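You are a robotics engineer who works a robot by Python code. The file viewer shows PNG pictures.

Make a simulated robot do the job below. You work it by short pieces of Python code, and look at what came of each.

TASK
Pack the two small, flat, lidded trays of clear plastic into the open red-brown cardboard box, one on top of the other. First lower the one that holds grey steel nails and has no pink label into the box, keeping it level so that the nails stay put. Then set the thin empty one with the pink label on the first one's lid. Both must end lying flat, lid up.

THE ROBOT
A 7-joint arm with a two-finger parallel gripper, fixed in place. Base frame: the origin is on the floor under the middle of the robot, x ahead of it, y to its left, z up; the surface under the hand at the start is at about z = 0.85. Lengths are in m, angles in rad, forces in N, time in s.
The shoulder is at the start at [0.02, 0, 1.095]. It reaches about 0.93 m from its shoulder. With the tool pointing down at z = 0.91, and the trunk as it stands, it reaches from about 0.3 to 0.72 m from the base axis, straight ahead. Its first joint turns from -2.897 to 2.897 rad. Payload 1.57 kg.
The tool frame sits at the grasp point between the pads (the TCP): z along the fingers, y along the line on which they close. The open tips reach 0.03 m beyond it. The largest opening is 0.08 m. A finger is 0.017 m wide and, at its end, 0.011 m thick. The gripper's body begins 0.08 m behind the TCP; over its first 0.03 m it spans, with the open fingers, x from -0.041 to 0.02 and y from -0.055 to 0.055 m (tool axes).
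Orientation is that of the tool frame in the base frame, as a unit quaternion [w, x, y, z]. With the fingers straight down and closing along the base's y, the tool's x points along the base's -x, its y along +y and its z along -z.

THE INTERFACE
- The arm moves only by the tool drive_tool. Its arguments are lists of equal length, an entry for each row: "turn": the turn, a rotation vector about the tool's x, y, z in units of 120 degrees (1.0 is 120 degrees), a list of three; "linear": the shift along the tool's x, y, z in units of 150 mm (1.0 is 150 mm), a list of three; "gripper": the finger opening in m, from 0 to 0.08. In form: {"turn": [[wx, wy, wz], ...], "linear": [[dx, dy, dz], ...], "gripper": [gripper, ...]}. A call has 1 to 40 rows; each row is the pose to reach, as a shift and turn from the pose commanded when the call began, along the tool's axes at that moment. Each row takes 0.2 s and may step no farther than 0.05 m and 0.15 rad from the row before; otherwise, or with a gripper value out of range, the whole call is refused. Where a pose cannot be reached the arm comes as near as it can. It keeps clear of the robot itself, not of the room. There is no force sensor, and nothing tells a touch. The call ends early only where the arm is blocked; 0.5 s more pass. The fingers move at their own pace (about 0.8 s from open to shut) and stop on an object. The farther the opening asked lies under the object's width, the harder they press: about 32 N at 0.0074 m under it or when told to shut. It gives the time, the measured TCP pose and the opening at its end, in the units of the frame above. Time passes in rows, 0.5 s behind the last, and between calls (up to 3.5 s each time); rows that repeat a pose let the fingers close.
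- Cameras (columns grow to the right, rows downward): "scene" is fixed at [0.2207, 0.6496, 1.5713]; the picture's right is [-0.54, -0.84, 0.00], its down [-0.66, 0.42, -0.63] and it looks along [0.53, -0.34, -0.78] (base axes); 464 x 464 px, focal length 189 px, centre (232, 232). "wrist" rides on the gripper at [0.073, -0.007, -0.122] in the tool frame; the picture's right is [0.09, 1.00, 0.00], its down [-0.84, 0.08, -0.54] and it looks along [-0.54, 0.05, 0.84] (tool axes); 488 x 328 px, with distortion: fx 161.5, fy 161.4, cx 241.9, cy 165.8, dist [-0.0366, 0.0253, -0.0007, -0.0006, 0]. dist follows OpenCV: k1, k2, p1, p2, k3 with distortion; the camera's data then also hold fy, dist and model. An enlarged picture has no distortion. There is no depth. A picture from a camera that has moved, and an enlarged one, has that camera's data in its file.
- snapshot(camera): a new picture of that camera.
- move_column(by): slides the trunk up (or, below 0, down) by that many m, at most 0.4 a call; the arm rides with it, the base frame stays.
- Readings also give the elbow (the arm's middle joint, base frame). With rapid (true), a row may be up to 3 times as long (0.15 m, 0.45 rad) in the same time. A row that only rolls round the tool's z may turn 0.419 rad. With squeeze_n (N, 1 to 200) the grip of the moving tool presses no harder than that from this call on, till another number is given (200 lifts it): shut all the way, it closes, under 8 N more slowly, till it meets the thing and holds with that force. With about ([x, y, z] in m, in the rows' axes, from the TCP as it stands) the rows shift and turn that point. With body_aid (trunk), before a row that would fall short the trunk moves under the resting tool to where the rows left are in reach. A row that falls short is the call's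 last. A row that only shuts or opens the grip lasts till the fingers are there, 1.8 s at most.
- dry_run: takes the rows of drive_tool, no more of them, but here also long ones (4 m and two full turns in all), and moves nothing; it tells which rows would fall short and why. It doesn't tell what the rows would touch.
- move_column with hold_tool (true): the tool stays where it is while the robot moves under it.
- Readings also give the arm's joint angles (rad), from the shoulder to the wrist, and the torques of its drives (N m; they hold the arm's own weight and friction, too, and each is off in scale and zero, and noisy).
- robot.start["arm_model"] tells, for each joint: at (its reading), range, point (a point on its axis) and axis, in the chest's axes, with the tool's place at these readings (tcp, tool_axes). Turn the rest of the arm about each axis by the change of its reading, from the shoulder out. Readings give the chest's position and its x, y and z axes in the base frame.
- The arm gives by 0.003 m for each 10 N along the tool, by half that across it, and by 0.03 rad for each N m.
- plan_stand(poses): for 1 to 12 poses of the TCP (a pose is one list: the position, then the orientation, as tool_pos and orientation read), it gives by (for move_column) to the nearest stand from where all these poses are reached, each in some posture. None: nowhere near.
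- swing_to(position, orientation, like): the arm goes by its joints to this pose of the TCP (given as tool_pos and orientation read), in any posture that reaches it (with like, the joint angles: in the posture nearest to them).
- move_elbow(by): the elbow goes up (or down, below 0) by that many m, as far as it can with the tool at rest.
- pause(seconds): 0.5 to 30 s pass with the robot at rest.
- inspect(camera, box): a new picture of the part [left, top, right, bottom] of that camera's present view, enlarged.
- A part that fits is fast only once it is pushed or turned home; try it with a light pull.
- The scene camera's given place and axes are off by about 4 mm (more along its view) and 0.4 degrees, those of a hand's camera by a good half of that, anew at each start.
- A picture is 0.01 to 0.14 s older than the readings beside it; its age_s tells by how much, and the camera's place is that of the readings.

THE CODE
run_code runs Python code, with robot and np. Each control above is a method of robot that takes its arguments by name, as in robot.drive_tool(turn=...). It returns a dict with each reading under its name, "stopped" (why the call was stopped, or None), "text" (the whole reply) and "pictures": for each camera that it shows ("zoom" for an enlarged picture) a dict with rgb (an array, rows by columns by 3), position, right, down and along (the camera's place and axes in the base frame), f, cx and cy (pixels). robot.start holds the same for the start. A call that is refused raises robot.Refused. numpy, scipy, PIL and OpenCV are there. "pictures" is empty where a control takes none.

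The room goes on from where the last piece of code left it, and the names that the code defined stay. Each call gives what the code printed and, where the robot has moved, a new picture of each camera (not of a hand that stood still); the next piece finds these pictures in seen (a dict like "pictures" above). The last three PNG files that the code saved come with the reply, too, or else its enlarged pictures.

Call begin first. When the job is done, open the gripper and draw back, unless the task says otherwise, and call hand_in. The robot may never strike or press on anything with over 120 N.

Request:
begin()

```text
The code runs in /workdir/runs/start0.
clock: 0.0
tool_pos: [0.4206, 0.1382, 1.1667]
orientation: [0.0, 0.0, 1.0, 0.001]
opening: 0.08
joint angles: [-0.237, 0.147, 0.108, 1.682, -0.016, 1.312, 0.349]
joint torques: [-0.8, -11.7, 0.48, -6.37, 0.02, 0.0, -0.04]
elbow: [0.1051, 0.0218, 1.4478]
trunk travel left (down, up): [-0.275, 0.205]
chest position: [-0.0007, 0.0003, 1.0949]
chest axes: [[1.0, 0.0, 0.0], [0.0, 1.0, 0.0], [0.0, 0.0, 1.0]]
at 0 s; pictures: scene, wrist
```

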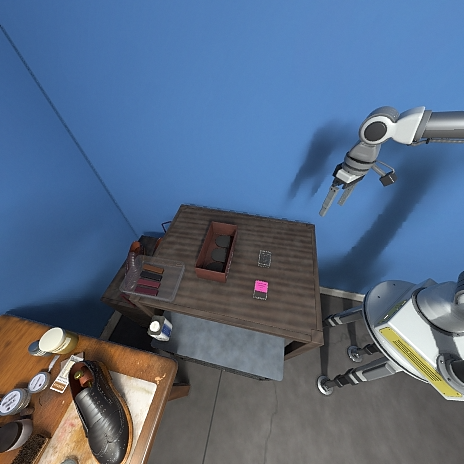

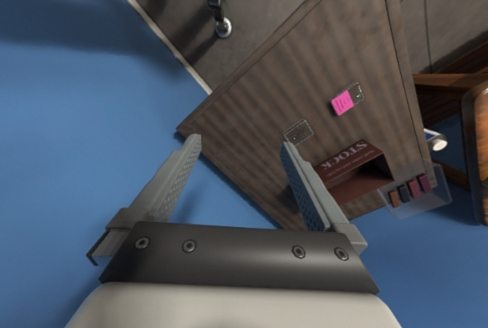

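```python
print(robot.start.keys())
print(robot.start['text'])
print(robot.start['arm_model'])
for k,v in robot.start['pictures'].items():
    print(k,{a:b for a,b in v.items() if a!='rgb'})
r=robot.inspect(camera='scene', box=[180,205,300,325])
print(r['text'])
r=robot.inspect(camera='scene', box=[230,237,297,304])
r=robot.inspect(camera='wrist', box=[270,65,400,195])
```

```text
dict_keys(['stopped', 'text', 'clock', 'tool_pos', 'orientation', 'opening', 'joint angles', 'joint torques', 'elbow', 'trunk travel left (down, up)', 'chest position', 'chest axes', 'pictures', 'arm_model'])
clock: 0.0
tool_pos: [0.4206, 0.1382, 1.1667]
orientation: [0.0, 0.0, 1.0, 0.001]
opening: 0.08
joint angles: [-0.237, 0.147, 0.108, 1.682, -0.016, 1.312, 0.349]
joint torques: [-0.8, -11.7, 0.48, -6.37, 0.02, 0.0, -0.04]
elbow: [0.1051, 0.0218, 1.4478]
trunk travel left (down, up): [-0.275, 0.205]
chest position: [-0.0007, 0.0003, 1.0949]
chest axes: [[1.0, 0.0, 0.0], [0.0, 1.0, 0.0], [0.0, 0.0, 1.0]]
{'at': [-0.23789, 0.14696, 0.10734, 1.68232, -0.01623, 1.31319, 0.34819], 'range': [[-2.86234, 2.86234], [-1.46608, 2.05949], [-2.56563, 2.56563], [0.03491, 2.56563], [-2.86234, 2.86234], [-2.00713, 2.00713], [-3.00197, 3.00197]], 'point': [[0.02, 0.0, -0.14], [0.02, 0.0, 0.0], [0.0354, 0.0037, 0.1068], [0.103, 0.0239, 0.3511], [0.2103, 0.0623, 0.3565], [0.4205, 0.1385, 0.2976], [0.4205, 0.1385, 0.2276]], 'axis': [[0.0, 0.0, -1.0], [-0.2356, 0.9718, 0.0], [0.1422, 0.0345, 0.9892], [-0.3373, 0.9413, 0.0157], [0.909, 0.33, -0.2548], [-0.3412, 0.94, 0.0], [0.0001, 0.0, -1.0]], 'slides': [False, False, False, False, False, False, False], 'tcp': [0.4205, 0.1385, 0.0726], 'tool_axes': [[-1.0, 0.0, -0.0001], [0.0, 1.0, 0.0], [0.0001, 0.0, -1.0]]}
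scene {'position': array([0.2207, 0.6496, 1.5713]), 'right': array([-0.5373, -0.8434,  0.    ]), 'down': array([-0.6574,  0.4188, -0.6264]), 'along': array([ 0.5283, -0.3366, -0.7795]), 'f': 188.8, 'cx': 232.0, 'cy': 232.0, 'age_s': 0.036}
wrist {'position': array([0.3497, 0.1319, 1.2894]), 'right': array([-9.160e-02,  9.958e-01, -4.000e-04]), 'down': array([0.8361, 0.0771, 0.5432]), 'along': array([ 0.541 ,  0.0494, -0.8396]), 'f': 161.5, 'cx': 241.9, 'cy': 165.8, 'fy': 161.4, 'dist': array([-0.0366,  0.0253, -0.0007, -0.0006,  0.    ]), 'model': 'radial', 'age_s': 0.047}
3.87 times; it has an f, cx and cy of its own
at 0 s; pictures: 002_zoom.png, 003_zoom.png, 004_zoom.png
```

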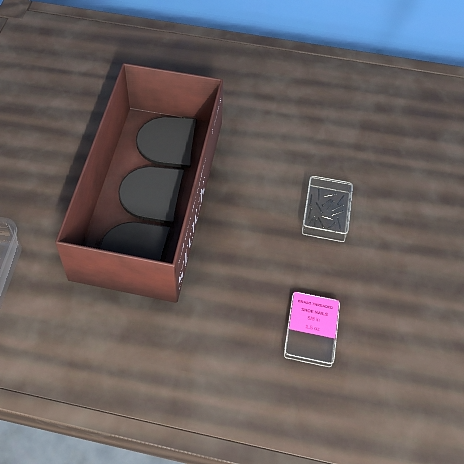

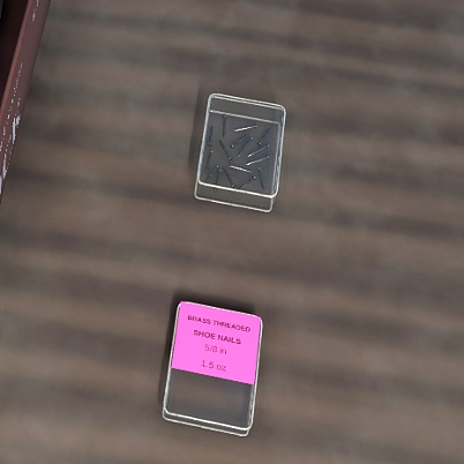

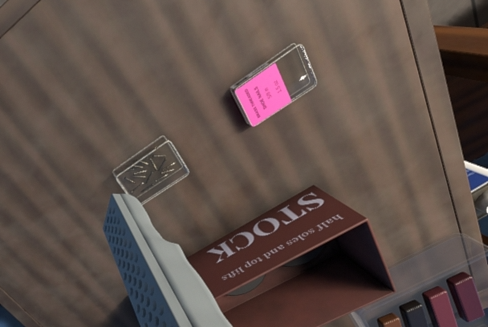

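```python
import cv2
from scipy.spatial.transform import Rotation as Rot
from PIL import Image
def ray(p,u,v):
    if 'dist' in p and p['dist'] is not None and np.any(p['dist']):
        K=np.array([[p['f'],0,p['cx']],[0,p.get('fy',p['f']),p['cy']],[0,0,1]])
        x,y=cv2.undistortPoints(np.array([[[u,v]]],float),K,np.array(p['dist'],float))[0,0]
    else:
        x=(u-p['cx'])/p['f']; y=(v-p['cy'])/p.get('fy',p['f'])
    d=np.array(p['along'])+x*np.array(p['right'])+y*np.array(p['down'])
    return np.array(p['position']),d/np.linalg.norm(d)
def onz(p,u,v,z):
    o,d=ray(p,u,v); return o+d*(z-o[2])/d[2]
def tri(*obs):
    A=np.zeros((3,3));b=np.zeros(3);rs=[]
    for p,u,v in obs:
        o,d=ray(p,u,v);M=np.eye(3)-np.outer(d,d);A+=M;b+=M@o;rs.append((o,M))
    X=np.linalg.solve(A,b)
    return X,[float(np.linalg.norm(M@(X-o))) for o,M in rs]
def proj(p,X):
    d=np.array(X)-p['position'];z=d@p['along'];x=d@p['right']/z;y=d@p['down']/z
    if 'dist' in p and p['dist'] is not None:
        k1,k2,p1,p2,k3=p['dist'];r2=x*x+y*y;s=1+k1*r2+k2*r2*r2+k3*r2**3
        x,y=x*s+2*p1*x*y+p2*(r2+2*x*x),y*s+p1*(r2+2*y*y)+2*p2*x*y
    return np.array([p['cx']+p['f']*x,p['cy']+p.get('fy',p['f'])*y])
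np.set_printoptions(precision=4,suppress=True)
S1=robot.inspect(camera='scene', box=[180,205,300,325])['pictures']['zoom']
S2=robot.inspect(camera='scene', box=[230,237,297,304])['pictures']['zoom']
W1=robot.inspect(camera='wrist', box=[270,65,400,195])['pictures']['zoom']
for P in (S1,S2,W1): print({a:b for a,b in P.items() if a!='rgb'},P['rgb'].shape)
print('box corners')
print(tri((S1,222,80),(W1,189,248)))
print(tri((S1,176,265),(W1,367,219)))
print(tri((S1,56,242),(W1,396,289)))
print(tri((S1,178,301),(W1,313,185)))
print('pink',tri((S2,216,343),(W1,260,95)))
print('nails',tri((S2,240,152),(W1,152,172)))
for uv in [(124,64),(222,80),(176,265),(56,242)]: print(onz(S1,*uv,0.93))
```

```text
{'position': array([0.2207, 0.6496, 1.5713]), 'right': array([-0.5373, -0.8434,  0.    ]), 'down': array([-0.6574,  0.4188, -0.6264]), 'along': array([ 0.5283, -0.3366, -0.7795]), 'f': 730.1, 'cx': 201.1, 'cy': 104.4, 'age_s': 0.036} (464, 464, 3)
{'position': array([0.2207, 0.6496, 1.5713]), 'right': array([-0.5373, -0.8434,  0.    ]), 'down': array([-0.6574,  0.4188, -0.6264]), 'along': array([ 0.5283, -0.3366, -0.7795]), 'f': 1307.7, 'cx': 13.9, 'cy': -34.6, 'age_s': 0.036} (464, 464, 3)
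{'position': array([0.3497, 0.1319, 1.2894]), 'right': array([-0.0916,  0.9958, -0.0004]), 'down': array([0.8361, 0.0771, 0.5432]), 'along': array([ 0.541 ,  0.0494, -0.8396]), 'f': 401.2, 'cx': 9.9, 'cy': 253.6, 'age_s': 0.047} (327, 488, 3)
box corners
(array([0.6013, 0.35  , 0.9486]), [0.048081004095993404, 0.04808100409599333])
(array([0.5013, 0.5003, 0.9368]), [0.0022157009951180554, 0.002215700995117976])
(array([0.5844, 0.5856, 0.9347]), [0.0009667929675025625, 0.0009667929675027905])
(array([0.5016, 0.5002, 0.853 ]), [0.0018082179174875067, 0.0018082179174875254])
pink (array([0.4113, 0.3929, 0.8587]), [0.0010379515958766324, 0.0010379515958764843])
nails (array([0.5003, 0.305 , 0.8632]), [0.0011449404756869487, 0.0011449404756869426])
[0.7557 0.4165 0.93  ]
[0.6729 0.3328 0.93  ]
[0.5019 0.499  0.93  ]
[0.5859 0.5853 0.93  ]
at 0 s; pictures: 005_zoom.png, 006_zoom.png, 007_zoom.png
```

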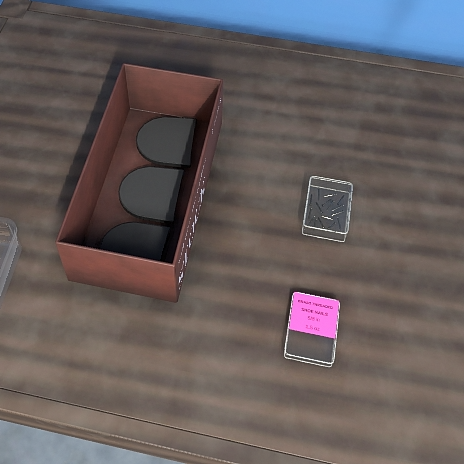

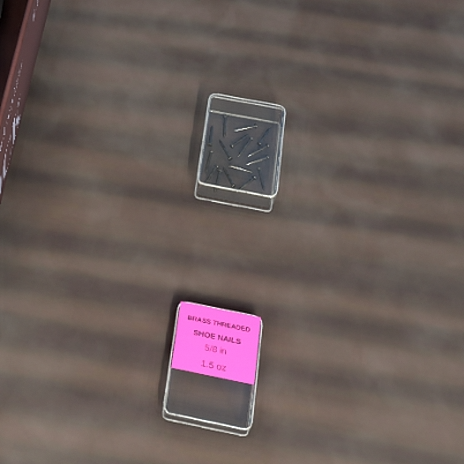

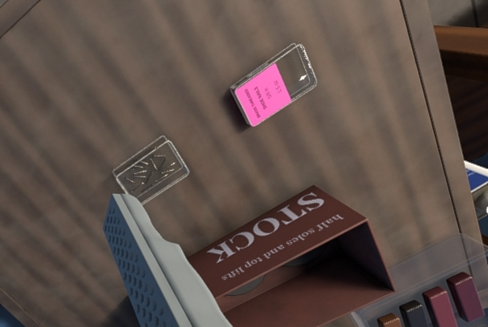

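```python
def q2R(q): return Rot.from_quat([q[1],q[2],q[3],q[0]]).as_matrix()
def R2q(R):
    x,y,z,w=Rot.from_matrix(R).as_quat(); return [float(w),float(x),float(y),float(z)]
def Rz(d): return Rot.from_euler('z',d,degrees=True).as_matrix()
def Ry(d): return Rot.from_euler('y',d,degrees=True).as_matrix()
R0=np.diag([-1.,1,-1])
def ori(psi,tilt=0):
    # psi: heading the camera looks toward; tilt>0: finger tips lean toward psi
    return Rz(psi)@Ry(-tilt)@R0
CMD={'p':np.array(robot.start['tool_pos'],float),'R':q2R(robot.start['orientation']),'g':0.08}
LAST={'r':robot.start}
def rows_to(wps,step=0.03,astep=0.1,g=None,ease=True):
    p0,Rc=CMD['p'],CMD['R'];pa,Ra=p0,Rc;out=[]
    for pb,Rb in wps:
        pb=np.array(pb,float);rv=Rot.from_matrix(Ra.T@Rb).as_rotvec()
        k=1.57 if ease else 1
        n=max(1,int(np.ceil(k*max(np.linalg.norm(pb-pa)/step,np.linalg.norm(rv)/astep))))
        for i in range(1,n+1):
            s=i/n
            if ease: s=(1-np.cos(np.pi*s))/2
            out.append((pa+(pb-pa)*s,Ra@Rot.from_rotvec(rv*s).as_matrix()))
        pa,Ra=pb,Rb
    return out
def enc(rows,g):
    p0,Rc=CMD['p'],CMD['R']
    return dict(turn=[(Rot.from_matrix(Rc.T@R).as_rotvec()/np.radians(120)).tolist() for p,R in rows],
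      linear=[(Rc.T@(p-p0)/0.15).tolist() for p,R in rows],gripper=[float(g)]*len(rows) if np.isscalar(g) else list(map(float,g)))
def report(r):
    p=np.array(r['tool_pos']);R=q2R(r['orientation'])
    print('pos',p,'err mm',(p-CMD['p'])*1000,'rot err deg',np.degrees(Rot.from_matrix(R@CMD['R'].T).as_rotvec()),'open',r['opening'],'stopped',r['stopped'])
    print('  q',r['joint angles'],'tq',r['joint torques'],'elbow',r['elbow'],'chest',r['chest position'],'t',r['clock'])
def run_rows(rows,g=None,quiet=False,**kw):
    if g is None: g=CMD['g']
    for i in range(0,len(rows),40):
        ch=rows[i:i+40]
        r=robot.drive_tool(**enc(ch,g),**kw)
        CMD['p'],CMD['R'],CMD['g']=ch[-1][0],ch[-1][1],g;LAST['r']=r
        if r['stopped']:
            print('STOPPED',r['text']);break
    if not quiet: report(r)
    return r
def go(p,R=None,g=None,step=0.03,astep=0.1,quiet=False,**kw):
    if R is None:R=CMD['R']
    return run_rows(rows_to([(p,R)],step,astep),g,quiet,**kw)
def dry(wps):
    rows=[(np.array(p,float),R) for p,R in wps]
    r=robot.dry_run(**enc(rows,CMD['g']));print(r['text']);return r
for uv in [(209,93),(286,105),(277,199),(196,184)]: print('n',onz(S2,*uv,0.872))
for uv in [(177,300),(264,315),(252,429),(161,413)]: print('p',onz(S2,*uv,0.862))
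print(ori(46,25))
dry([([0.50,0.39,1.06],ori(46))])
```

```text
n [0.5401 0.2989 0.872 ]
n [0.5068 0.2634 0.872 ]
n [0.4582 0.3111 0.872 ]
n [0.4924 0.3459 0.872 ]
p [0.4419 0.397  0.862 ]
p [0.4078 0.3605 0.862 ]
p [0.3605 0.4076 0.862 ]
p [0.394 0.444 0.862]
[[-0.6296 -0.7193  0.2936]
 [-0.6519  0.6947  0.304 ]
 [-0.4226  0.     -0.9063]]
every row is in reach
at 0 s; pictures: scene, wrist
```

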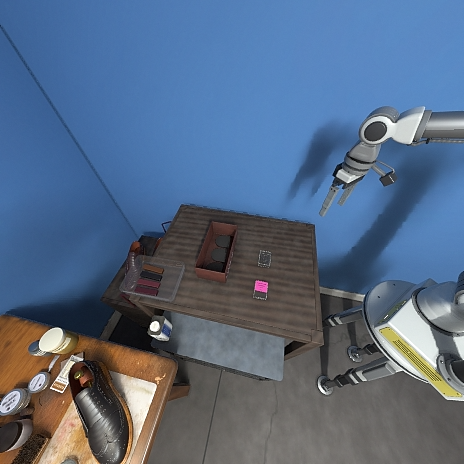

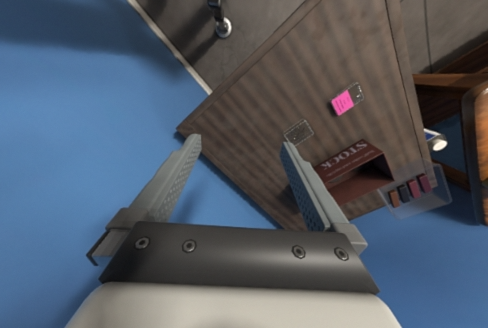

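```python
r=go([0.475,0.37,1.02],ori(46),step=0.045,astep=0.14)
A0=robot.snapshot(camera='wrist')['pictures']['wrist']
for X in [(0.5,0.305,0.86),(0.401,0.402,0.86)]: print(proj(A0,X))
```

```text
pos [0.4748 0.3705 1.0205] err mm [-0.2  0.5  0.5] rot err deg [-0.1662 -0.1951  0.051 ] open 0.08 stopped None
  q [-0.511, 0.724, 0.293, 1.264, -0.213, 1.183, 0.01] tq [-1.71, -18.89, 1.58, -6.11, 0.11, 0.0, -0.02] elbow [0.2434, 0.138, 1.3446] chest [-0.0007, 0.0003, 1.0949] t 2.5
[205.0481  89.5985]
[289.2604  98.9546]
at 2 s; pictures: scene, wrist
```

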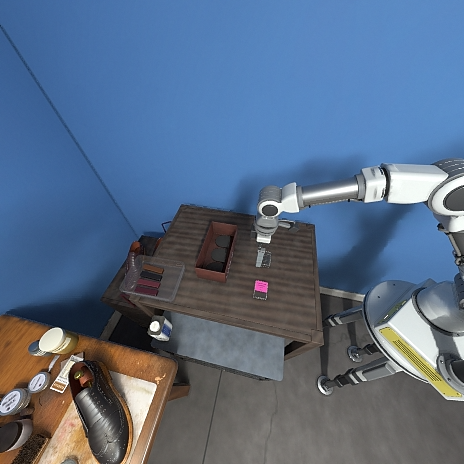

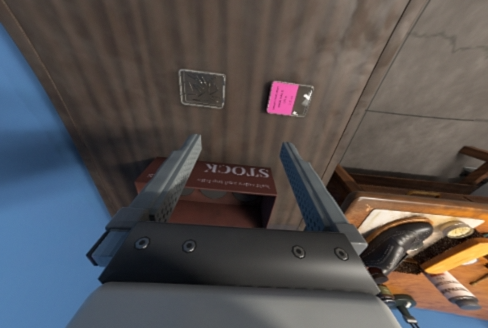

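```python
A1=robot.inspect(camera='wrist', box=[160,60,245,117])['pictures']['zoom']
A2=robot.inspect(camera='wrist', box=[248,70,333,127])['pictures']['zoom']
A3=robot.inspect(camera='wrist', box=[125,130,295,244])['pictures']['zoom']
for P in (A1,A2,A3): print({a:b for a,b in P.items() if a!='rgb'},P['rgb'].shape)
```

```text
{'position': array([0.43  , 0.3142, 1.1436]), 'right': array([-0.7814,  0.624 , -0.0038]), 'down': array([0.5232, 0.6584, 0.541 ]), 'along': array([ 0.34  ,  0.4208, -0.841 ]), 'f': 910.8, 'cx': 468.2, 'cy': 603.5, 'age_s': 0.037} (327, 488, 3)
{'position': array([0.43  , 0.3142, 1.1436]), 'right': array([-0.7814,  0.624 , -0.0038]), 'down': array([0.5232, 0.6584, 0.541 ]), 'along': array([ 0.34  ,  0.4208, -0.841 ]), 'f': 909.5, 'cx': -33.5, 'cy': 546.3, 'age_s': 0.037} (327, 488, 3)
{'position': array([0.43  , 0.3142, 1.1436]), 'right': array([-0.7814,  0.624 , -0.0038]), 'down': array([0.5232, 0.6584, 0.541 ]), 'along': array([ 0.34  ,  0.4208, -0.841 ]), 'f': 457.7, 'cx': 335.5, 'cy': 102.4, 'age_s': 0.037} (327, 488, 3)
at 2 s; pictures: 013_zoom.png, 014_zoom.png, 015_zoom.png
```

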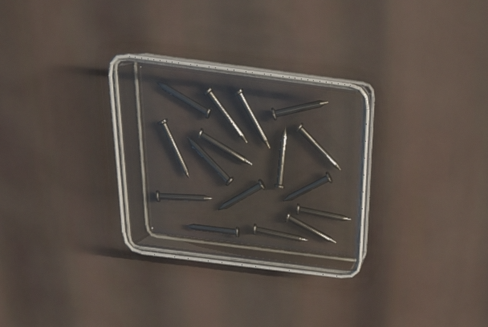

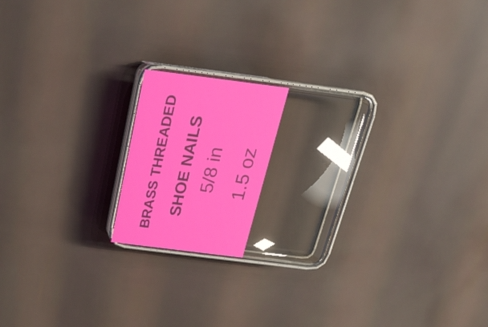

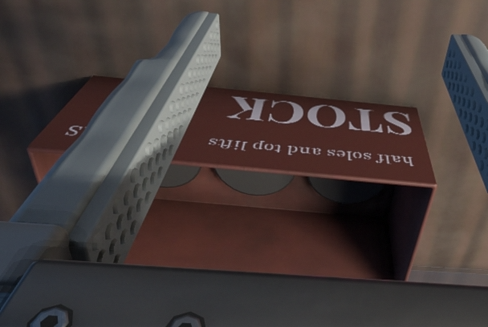

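```python
for a,s in [((108,52),(287,105)),((374,85),(277,199)),((360,279),(195,184)),((124,253),(208,92))]:
    print('n',tri((A1,*a),(S2,*s)),onz(A1,*a,0.87))
for a,s in [((137,60),(264,315)),((380,94),(252,429)),((321,270),(161,413)),((106,246),(177,300))]:
    print('p',tri((A2,*a),(S2,*s)),onz(A2,*a,0.861))
print('label',tri((A2,289,88),(S2,252,383)),tri((A2,243,257),(S2,171,368)))
print('box',tri((A3,28,149),(S1,222,80)),tri((A3,437,185),(S1,176,265)),tri((A3,418,107),(S1,178,301)))
print(tri((A3,437,185),(W1,367,219)),tri((A3,418,107),(W1,313,185)))
print(tri((A2,289,88),(W1,275,63)),tri((A2,243,257),(W1,291,102)))
for tilt in (15,20,25,30):
    print(tilt); dry([([0.475,0.37,1.08],ori(40,tilt)),([0.63,0.46,1.08],ori(40,tilt)),([0.63,0.46,0.90],ori(40,tilt))])
```

```text
n (array([0.508 , 0.2613, 0.869 ]), [0.00021914140520040755, 0.00021914140520021218]) [0.5079 0.2615 0.87  ]
n (array([0.4593, 0.3097, 0.8691]), [9.589743159302573e-05, 9.589743159308943e-05]) [0.4593 0.3098 0.87  ]
n (array([0.4955, 0.3441, 0.8665]), [0.0005863767945109668, 0.0005863767945110356]) [0.4952 0.3439 0.87  ]
n (array([0.5443, 0.2961, 0.8663]), [0.0005341979962848011, 0.0005341979962847544]) [0.5433 0.2963 0.87  ]
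p (array([0.4082, 0.3604, 0.8613]), [0.0002939656789325695, 0.00029396567893251956]) [0.4085 0.3606 0.861 ]
p (array([0.3604, 0.4087, 0.8643]), [0.00045726973671824544, 0.0004572697367183066]) [0.36  0.41  0.861]
p (array([0.3948, 0.444 , 0.8612]), [0.000646837833531039, 0.0006468378335309277]) [0.3953 0.4444 0.861 ]
p (array([0.4427, 0.3968, 0.861 ]), [0.0004894129432473271, 0.0004894129432470928]) [0.4431 0.3971 0.861 ]
label (array([0.3798, 0.3921, 0.8639]), [0.00017743509863416226, 0.00017743509863418004]) (array([0.4117, 0.4248, 0.8631]), [0.0006816810152582644, 0.0006816810152580865])
box (array([0.6718, 0.3334, 0.9348]), [0.0021828488301094367, 0.002182848830109588]) (array([0.5003, 0.5008, 0.938 ]), [0.0017653729431166883, 0.0017653729431167035]) (array([0.4999, 0.5006, 0.8544]), [0.0007477160906652064, 0.0007477160906650407])
(array([0.5035, 0.5029, 0.9358]), [0.0008166730748471814, 0.0008166730748472273]) (array([0.5016, 0.4997, 0.8552]), [0.0013374794661433842, 0.0013374794661435564])
(array([0.381 , 0.3905, 0.8673]), [0.0009324993607183258, 0.0009324993607182636]) (array([0.4136, 0.4223, 0.8681]), [0.0012695481920902215, 0.0012695481920901464])
15
would fall short: row 2, 3 (row 2: the arm is stretched; short by 0.031 m and 0.0 rad; no clear posture reaches the last pose from here; it does with the tool turned by [0.175, -0.192, 0.0] rad about the base axes; with body_aid the robot looks for a place from which the rows are in reach)
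20
would fall short: row 2 (row 2: the arm is stretched; short by 0.012 m and 0.0 rad; another posture of the arm reaches the last pose; with body_aid the robot looks for a place from which the rows are in reach)
25
every row is in reach
30
every row is in reach
at 2 s; pictures: scene, wrist
```

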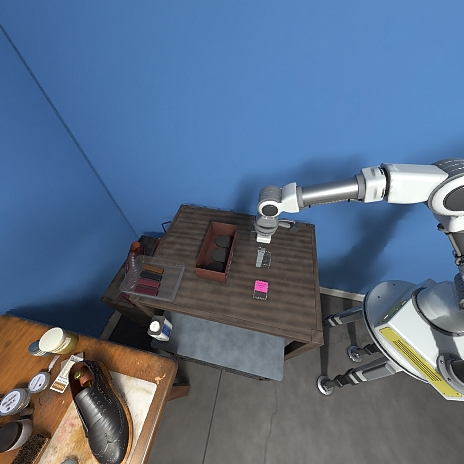

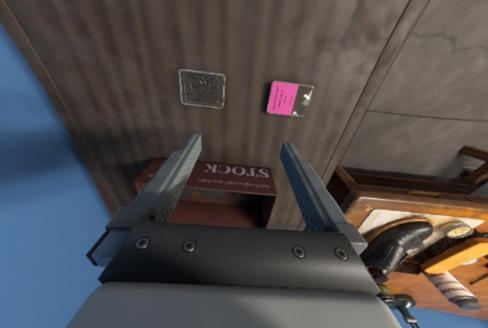

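```python
S0=robot.start['pictures']['scene']
ang=np.radians(45.6);U=np.array([np.cos(ang),np.sin(ang),0]);T=np.array([np.sin(ang),-np.cos(ang),0]);Z=np.array([0,0,1.])
def utz(X): return np.array([X@U,X@T,X[2]])
def P(u,t,z): return u*U+t*T+z*Z
for uv in [(181,204),(315,224),(322,335)]: print('table',utz(onz(S0,*uv,0.85)))
for uv in [(322,295),(362,301)]: print('wall',utz(onz(S0,*uv,0.0)))
AM=robot.start['arm_model']
def fk(q,chest=np.array([-0.0007,0.0003,1.0949])):
    M=np.eye(4);pts=[]
    for i in range(7):
        a=np.array(AM['axis'][i]);a=a/np.linalg.norm(a);p=np.array(AM['point'][i])
        pts.append(M[:3,:3]@p+M[:3,3]+chest)
        R=Rot.from_rotvec(a*(q[i]-AM['at'][i])).as_matrix();E=np.eye(4);E[:3,:3]=R;E[:3,3]=p-R@p;M=M@E
    return M[:3,:3]@np.array(AM['tcp'])+M[:3,3]+chest,M[:3,:3]@np.array(AM['tool_axes']).T,pts
print(fk(LAST['r']['joint angles'])[:2])
for psi in (-100,-120,-134.4):
    print(psi)
    lean=Rot.from_rotvec(T*np.radians(25)).as_matrix()
    Rv=lean@ori(psi);print(Rv[:,2])
    dry([([0.475,0.37,1.08],ori(-40)),(P(0.68,0.12,1.08),Rv),(P(0.768,0.127,1.05),Rv),(P(0.768,0.127,0.90),Rv)])
```

```text
table [1.0569 0.4074 0.85  ]
table [0.3367 0.4082 0.85  ]
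table [ 0.3451 -0.1069  0.85  ]
wall [-0.0029  0.4292  0.    ]
wall [-0.3216  0.4452  0.    ]
(array([0.4748, 0.3697, 1.0203]), array([[-0.6932, -0.7207,  0.0032],
       [-0.7207,  0.6932, -0.0031],
       [ 0.    , -0.0045, -1.    ]]))
-100
[ 0.2957  0.3019 -0.9063]
every row is in reach
-120
[ 0.2957  0.3019 -0.9063]
every row is in reach
-134.4
[ 0.2957  0.3019 -0.9063]
every row is in reach
at 2 s; pictures: scene, wrist
```

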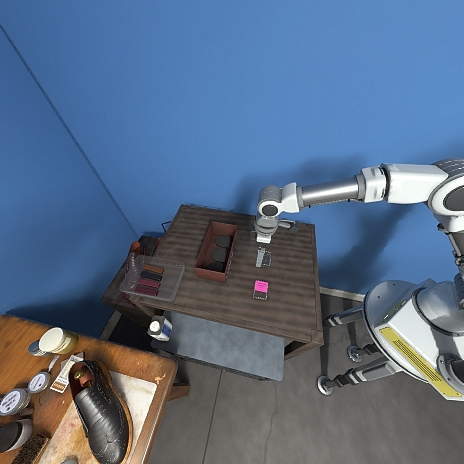

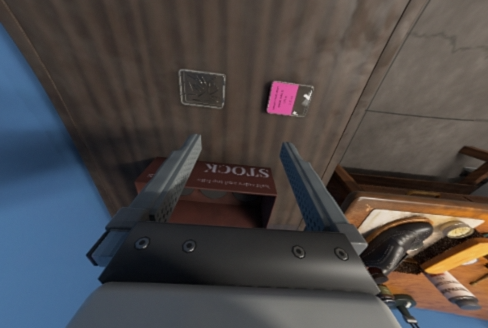

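```python
lean=Rot.from_rotvec(T*np.radians(22)).as_matrix()
Rv=lean@ori(-125)
r=run_rows(rows_to([([0.475,0.37,1.07],ori(-40)),(P(0.715,0.127,1.03),Rv)],0.045,0.14))
B0=robot.snapshot(camera='wrist')['pictures']['wrist']
for u,t in [(0.708,0.008),(0.708,0.247),(0.828,0.008),(0.828,0.247)]: print(proj(B0,P(u,t,0.936)))
```

```text
pos [0.5922 0.4207 1.0293] err mm [ 1.2027 -1.2907 -0.7   ] rot err deg [-0.0055 -0.0975  0.1003] open 0.08 stopped None
  q [-0.754, 0.859, -0.283, 1.035, 0.361, 0.908, 2.616] tq [-0.46, -21.42, -0.92, -7.0, 0.19, -0.48, -0.1] elbow [0.2392, 0.1932, 1.3055] chest [-0.0007, 0.0003, 1.0949] t 10.0
[149.0626 135.5511]
[308.4045 171.898 ]
[162.5002  40.1618]
[333.0798  93.2915]
at 10 s; pictures: scene, wrist
```

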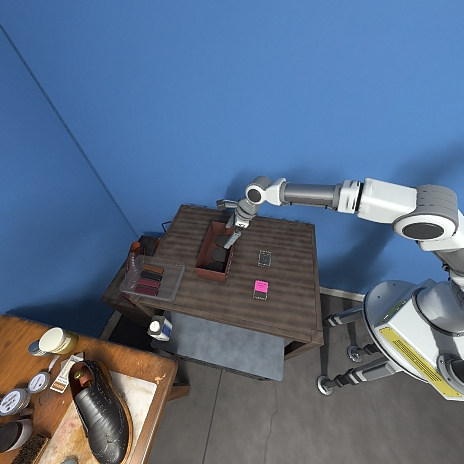

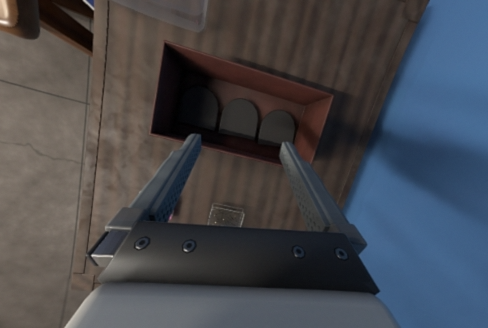

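```python
B1=robot.inspect(camera='wrist', box=[140,35,345,175])['pictures']['zoom']
B2=robot.inspect(camera='wrist', box=[170,75,305,165])['pictures']['zoom']
def enh(P,name,scale=2,gamma=0.55):
    im=(255*(P['rgb']/255.)**gamma).astype(np.uint8)
    im=cv2.resize(im,None,fx=scale,fy=scale,interpolation=cv2.INTER_CUBIC)
    Image.fromarray(im).save(name)
S3=robot.inspect(camera='scene', box=[185,212,255,282])['pictures']['zoom']
enh(B1,'b1.png');enh(B2,'b2.png');enh(S3,'s3.png')
```

```text
at 10 s; pictures: b1.png, b2.png, s3.png
```

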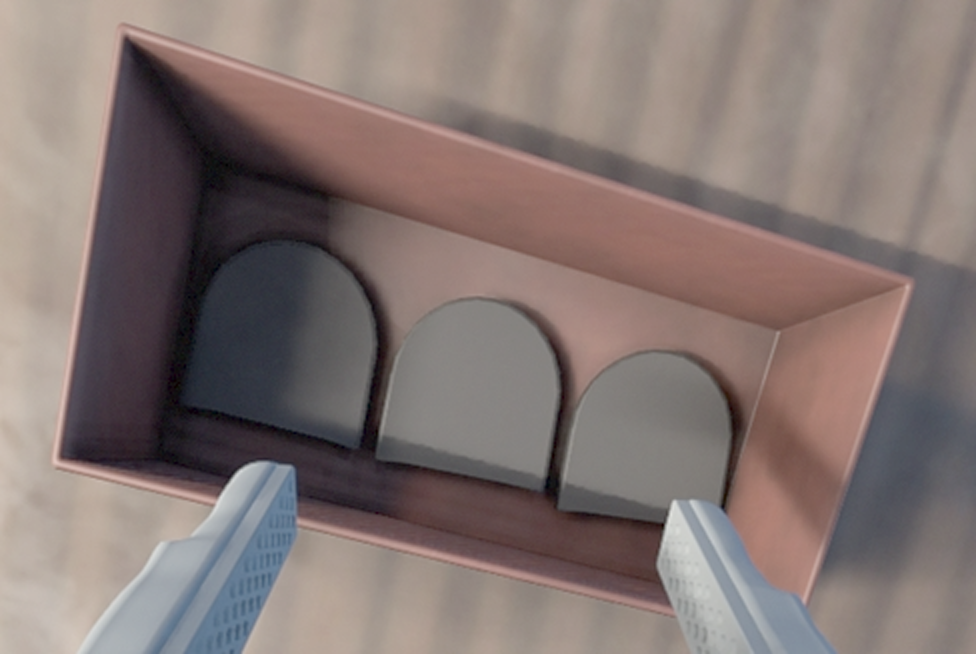

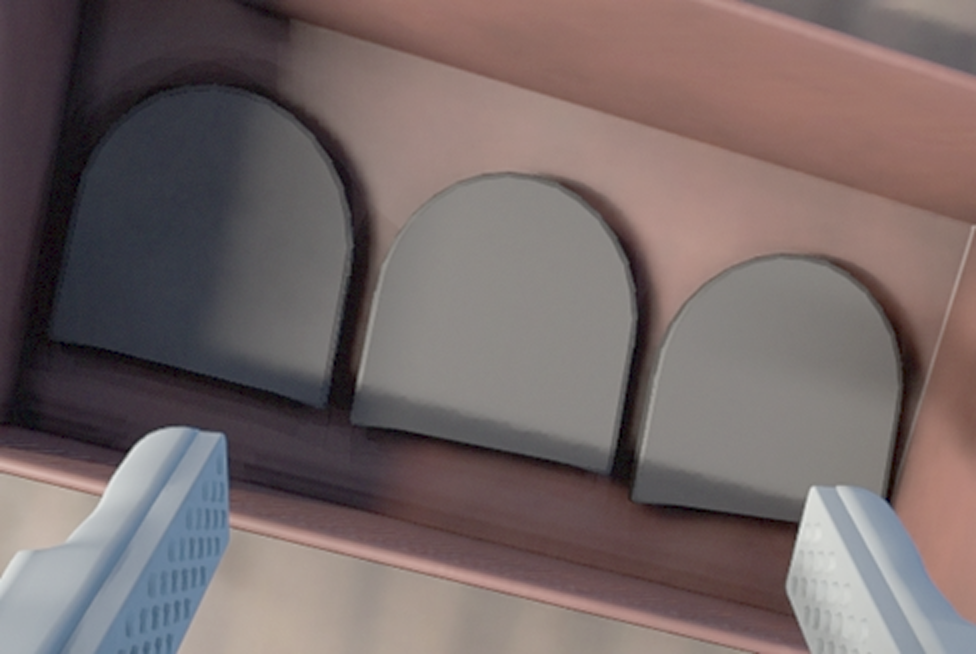

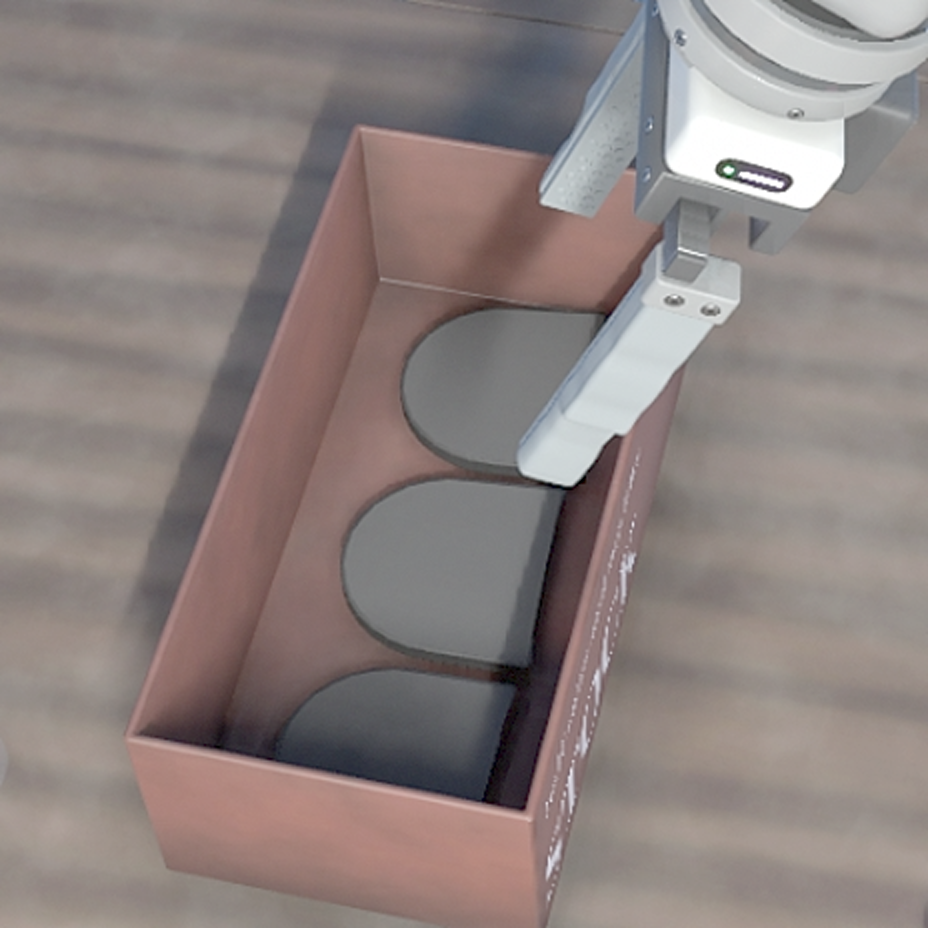

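```python
def tu(*o):
    X,e=tri(*o);return utz(X),np.round(e,4)
h=lambda P_,u,v:(P_,u/2-0.25,v/2-0.25)
print('rim far-left',tu(h(B1,122,25),h(S3,128,737)))
print('rim far-right',tu(h(B1,913,281),h(S3,358,126)))
print('rim near-left',tu(h(B1,54,464),h(S3,532,817)),tu(h(B1,54,464),(A3,437,185)))
print('floor far-right',tu(h(B1,778,332),h(S3,380,279)))
print('mid heel corner L',tu(h(B2,352,423),h(S3,528,665)))
print('mid heel corner R',tu(h(B2,610,473),h(S3,565,489)))
print('left heel corner R',tu(h(B2,325,405),h(S3,515,684)))
for uv in [(352,423),(610,473),(520,173),(380,280),(636,300)]: print(utz(onz(*h(B2,*uv),0.86)))
for uv in [(528,665),(565,489),(343,560),(450,478),(440,655)]: print('s',utz(onz(*h(S3,*uv),0.86)))
for uv in [(51,338),(325,405),(220,85),(632,500),(800,255)]: print(utz(onz(*h(B2,*uv),0.86)))
```

```text
rim far-left (array([0.8283, 0.0085, 0.9326]), array([0.0015, 0.0015]))
rim far-right (array([0.8301, 0.2556, 0.9228]), array([0.0009, 0.0009]))
rim near-left (array([0.7092, 0.0072, 0.9333]), array([0.0007, 0.0007])) (array([0.7103, 0.0081, 0.9371]), array([0.0005, 0.0005]))
floor far-right (array([0.8264, 0.2506, 0.8436]), array([0.0002, 0.0002]))
mid heel corner L (array([0.7329, 0.0954, 0.8578]), array([0.0001, 0.0001]))
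mid heel corner R (array([0.7364, 0.1656, 0.8561]), array([0., 0.]))
left heel corner R (array([0.7356, 0.0877, 0.8578]), array([0.0003, 0.0003]))
[0.7331 0.0954 0.86  ]
[0.7364 0.1649 0.86  ]
[0.8039 0.1235 0.86  ]
[0.7697 0.0949 0.86  ]
[0.7813 0.1604 0.86  ]
s [0.7324 0.0942 0.86  ]
s [0.7358 0.1631 0.86  ]
s [0.8019 0.1202 0.86  ]
s [0.7752 0.1594 0.86  ]
s [0.7612 0.0919 0.86  ]
[0.7358 0.0184 0.86  ]
[0.7359 0.0878 0.86  ]
[0.8047 0.0475 0.86  ]
[0.7309 0.1725 0.86  ]
[0.803  0.1999 0.86  ]
at 10 s; pictures: none, as the robot has not moved
```

```python
def look(X,half=0.06,cam='wrist',base=None):
    if base is None: base=robot.snapshot(camera=cam)['pictures'][cam]
    pts=np.array([proj(base,np.array(X)+a*half*U+b*half*T) for a in(-1,1) for b in(-1,1)])
    l,t=pts.min(0);r_,b=pts.max(0);H,W=base['rgb'].shape[:2]
    cx,cy=(l+r_)/2,(t+b)/2;w=max(r_-l,(b-t)*W/H,W/6);hh=w*H/W
    w=min(w,W);hh=min(hh,H)
    l=np.clip(cx-w/2,0,W-w);t=np.clip(cy-hh/2,0,H-hh)
    z=robot.inspect(camera=cam,box=[int(l),int(t),int(l+w),int(t+hh)])['pictures']['zoom']
    z['tp']=np.array(LAST['r']['tool_pos']);z['tR']=q2R(LAST['r']['orientation']);z['cam']=cam
    return z
LE=23
Rplace=ori(-134.4,-LE);print(Rplace)
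go(P(0.73,0.06,1.005),Rplace)
C1=look(P(0.768,0.129,0.86),0.05);C1w=look(P(0.768,0.129,0.93),0.11)
go(P(0.73,0.20,1.005),Rplace)
C2=look(P(0.768,0.129,0.86),0.05);C2w=look(P(0.768,0.129,0.93),0.11)
enh(C1,'c1.png');enh(C2,'c2.png')
```

```text
[[ 0.644   0.7145  0.2734]
 [ 0.6577 -0.6997  0.2792]
 [ 0.3907  0.     -0.9205]]
pos [0.5527 0.4819 1.0052] err mm [-0.9226  2.3147  0.2   ] rot err deg [-0.1984  0.1506 -0.1149] open 0.08 stopped None
  q [-0.888, 0.904, -0.333, 1.04, 0.384, 0.852, 2.878] tq [-0.12, -22.45, -1.99, -6.37, 0.06, -0.69, -0.09] elbow [0.2201, 0.2289, 1.2917] chest [-0.0007, 0.0004, 1.0949] t 11.2
pos [0.6538 0.3811 1.0053] err mm [ 0.1512 -0.5324  0.3   ] rot err deg [-0.1984  0.1506 -0.1149] open 0.08 stopped None
  q [-0.623, 0.995, -0.286, 0.85, 0.429, 0.963, 2.676] tq [-0.98, -23.11, -1.51, -6.37, 0.2, -0.73, -0.05] elbow [0.2868, 0.178, 1.2643] chest [-0.0007, 0.0003, 1.0949] t 13.3
at 13 s; pictures: scene, wrist, c1.png, c2.png
```

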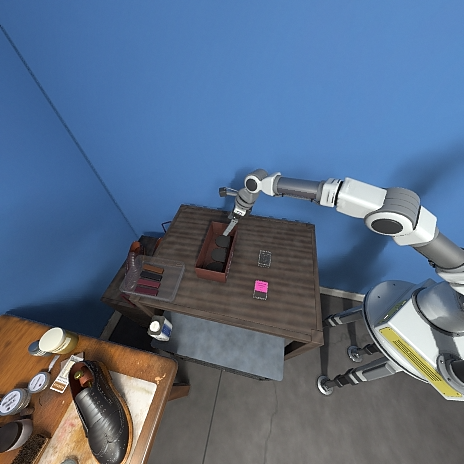

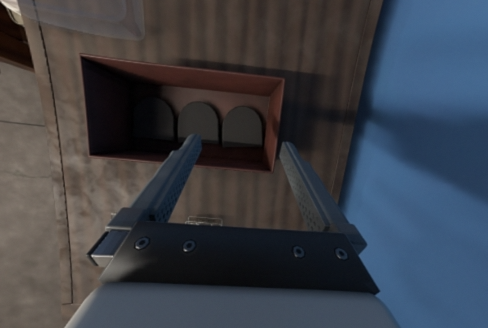

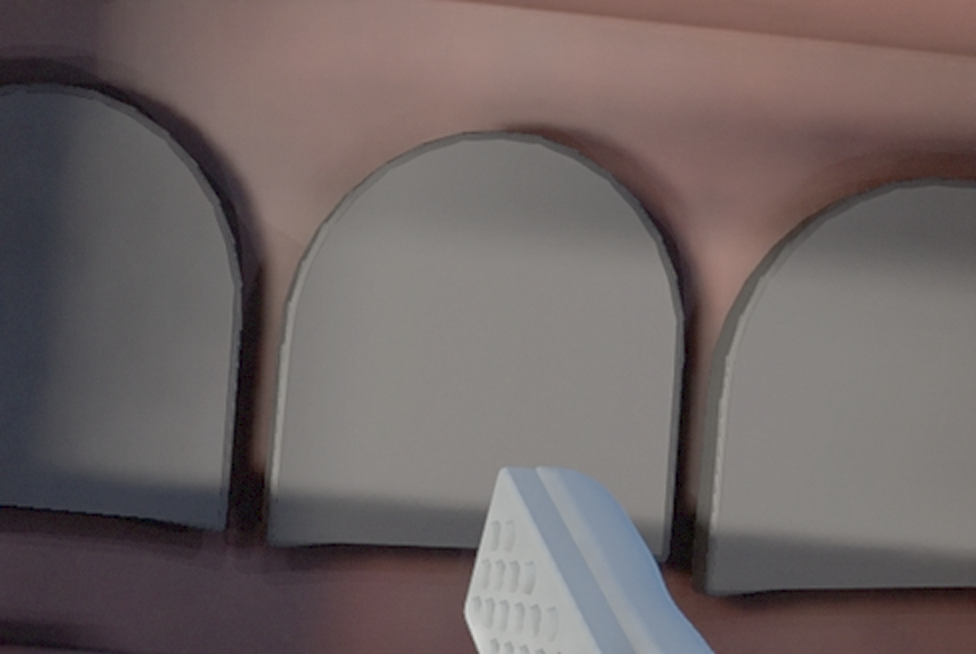

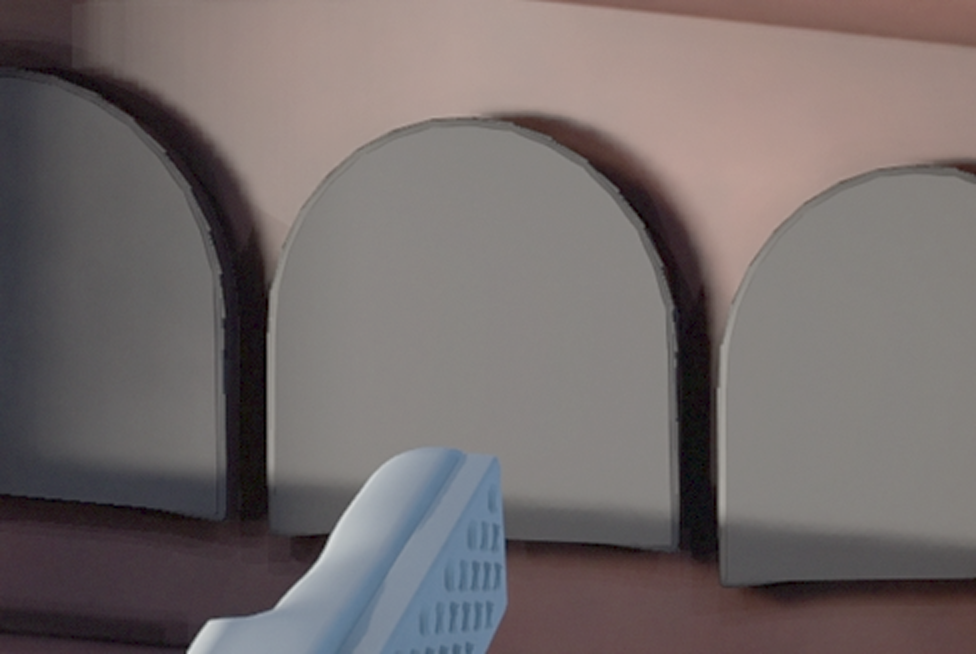

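```python
print(tu(h(C1,271,544),h(C2,272,533)))
print(tu(h(C1,667,560),h(C2,674,549)))
print(tu(h(C1,224,530),h(C2,221,519)))
print(tu(h(C1,708,595),h(C2,722,585)))
print(tu(h(C1,271,544),h(C2,272,533),h(B2,352,423),h(S3,528,665)))
print(tu(h(C1,667,560),h(C2,674,549),h(B2,610,473),h(S3,565,489)))
enh(C1w,'c1w.png');enh(C2w,'c2w.png')
Rpick=ori(-44.4,-LE);print(Rpick)
dry([(P(0.60,0.147,1.02),Rpick),(P(0.567,0.147,0.88),Rpick),(P(0.567,0.005,0.88),Rpick)])
```

```text
(array([0.7331, 0.095 , 0.8634]), array([0.0006, 0.0006]))
(array([0.7358, 0.1632, 0.8639]), array([0.0007, 0.0007]))
(array([0.7348, 0.0867, 0.864 ]), array([0.0006, 0.0006]))
(array([0.7302, 0.1716, 0.8628]), array([0.0006, 0.0006]))
(array([0.7328, 0.0948, 0.8602]), array([0.0009, 0.0011, 0.0007, 0.0007]))
(array([0.7358, 0.1637, 0.8609]), array([0.0011, 0.0009, 0.0012, 0.001 ]))
[[-0.6577  0.6997 -0.2792]
 [ 0.644   0.7145  0.2734]
 [ 0.3907  0.     -0.9205]]
every row is in reach
at 13 s; pictures: scene, wrist, c1w.png, c2w.png
```

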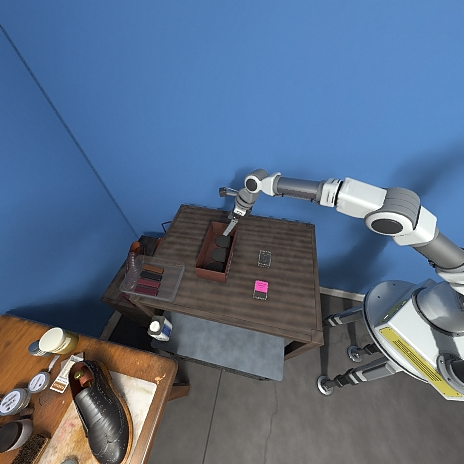

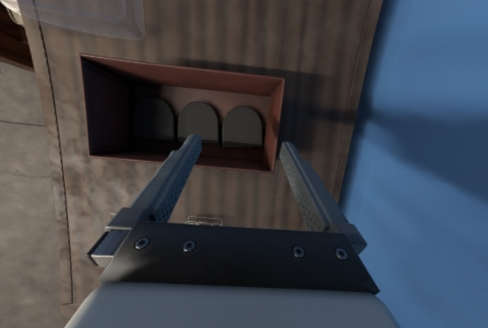

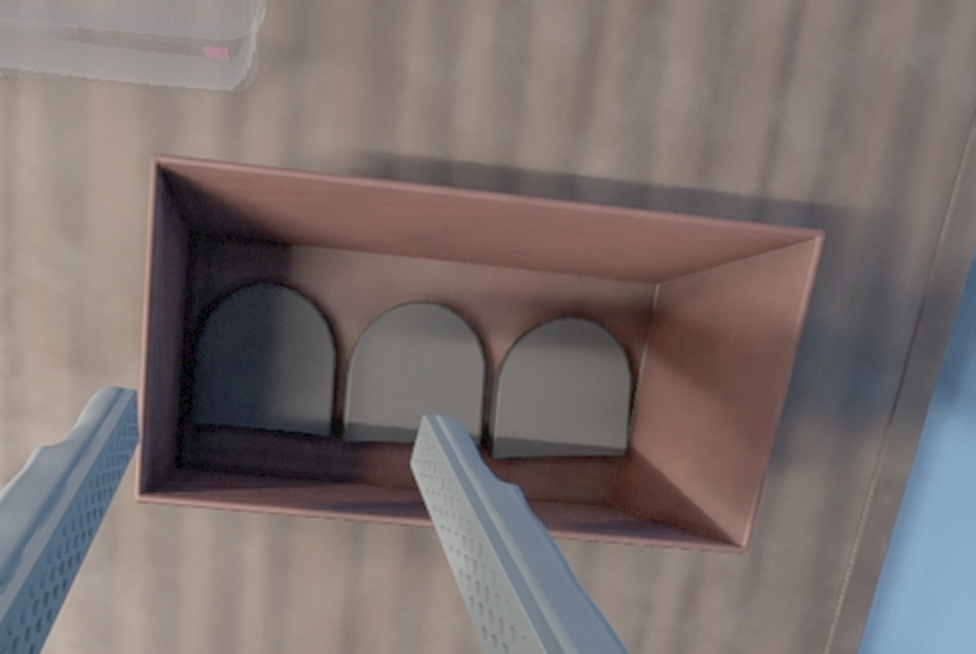

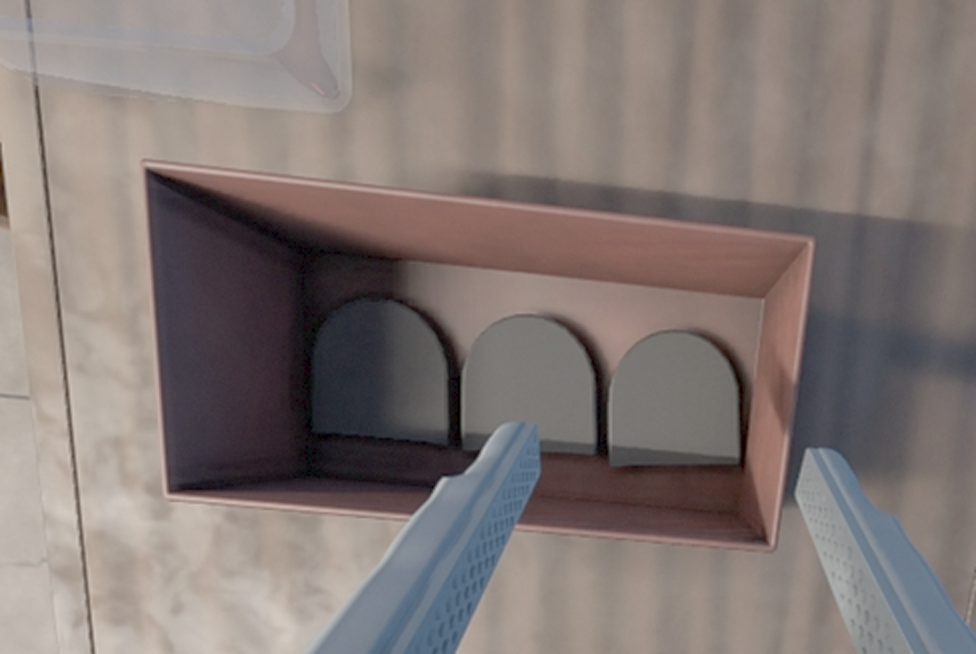

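```python
for v_ in (C1,C2): print(v_['tp'])
run_rows(rows_to([(P(0.62,0.17,1.03),ori(-90,-LE)),(P(0.567,0.19,0.97),Rpick)],0.045,0.14))
print('fk',fk(LAST['r']['joint angles'])[0]-CMD['p'])
NA=P(0.567,0.147,0.86);PK=P(0.568,0.005,0.86)
D1=look(NA,0.04);D1p=look(PK,0.04)
go(P(0.567,0.085,0.97),Rpick)
print('fk',fk(LAST['r']['joint angles'])[0]-CMD['p'])
D2p=look(PK,0.04)
enh(D1,'d1.png',gamma=0.7);enh(D1p,'d1p.png',gamma=0.7);enh(D2p,'d2p.png',gamma=0.7)
```

```text
[0.5527 0.4819 1.0052]
[0.6538 0.3811 1.0053]
pos [0.5315 0.2707 0.9708] err mm [-0.9589 -1.47    0.8   ] rot err deg [-0.06   -0.0646  0.0588] open 0.08 stopped None
  q [-0.272, 0.859, 0.143, 1.199, 0.267, 1.267, 1.045] tq [-0.98, -20.46, 1.59, -5.86, 0.35, 0.34, -0.06] elbow [0.302, 0.0842, 1.3056] chest [-0.0007, 0.0003, 1.0949] t 17.3
fk [-0.0018 -0.0006  0.0005]
pos [0.4581 0.3463 0.9727] err mm [0.6607 0.6654 2.7   ] rot err deg [-0.1361 -0.1302 -0.2001] open 0.08 stopped None
  q [-0.408, 0.761, 0.171, 1.388, 0.297, 1.122, 1.169] tq [-0.29, -19.71, 1.69, -5.87, 0.42, 0.31, -0.1] elbow [0.2679, 0.1151, 1.3302] chest [-0.0008, 0.0004, 1.0949] t 18.9
fk [ 0.0008 -0.0005  0.0011]
at 19 s; pictures: scene, wrist, d1.png, d1p.png, d2p.png
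```

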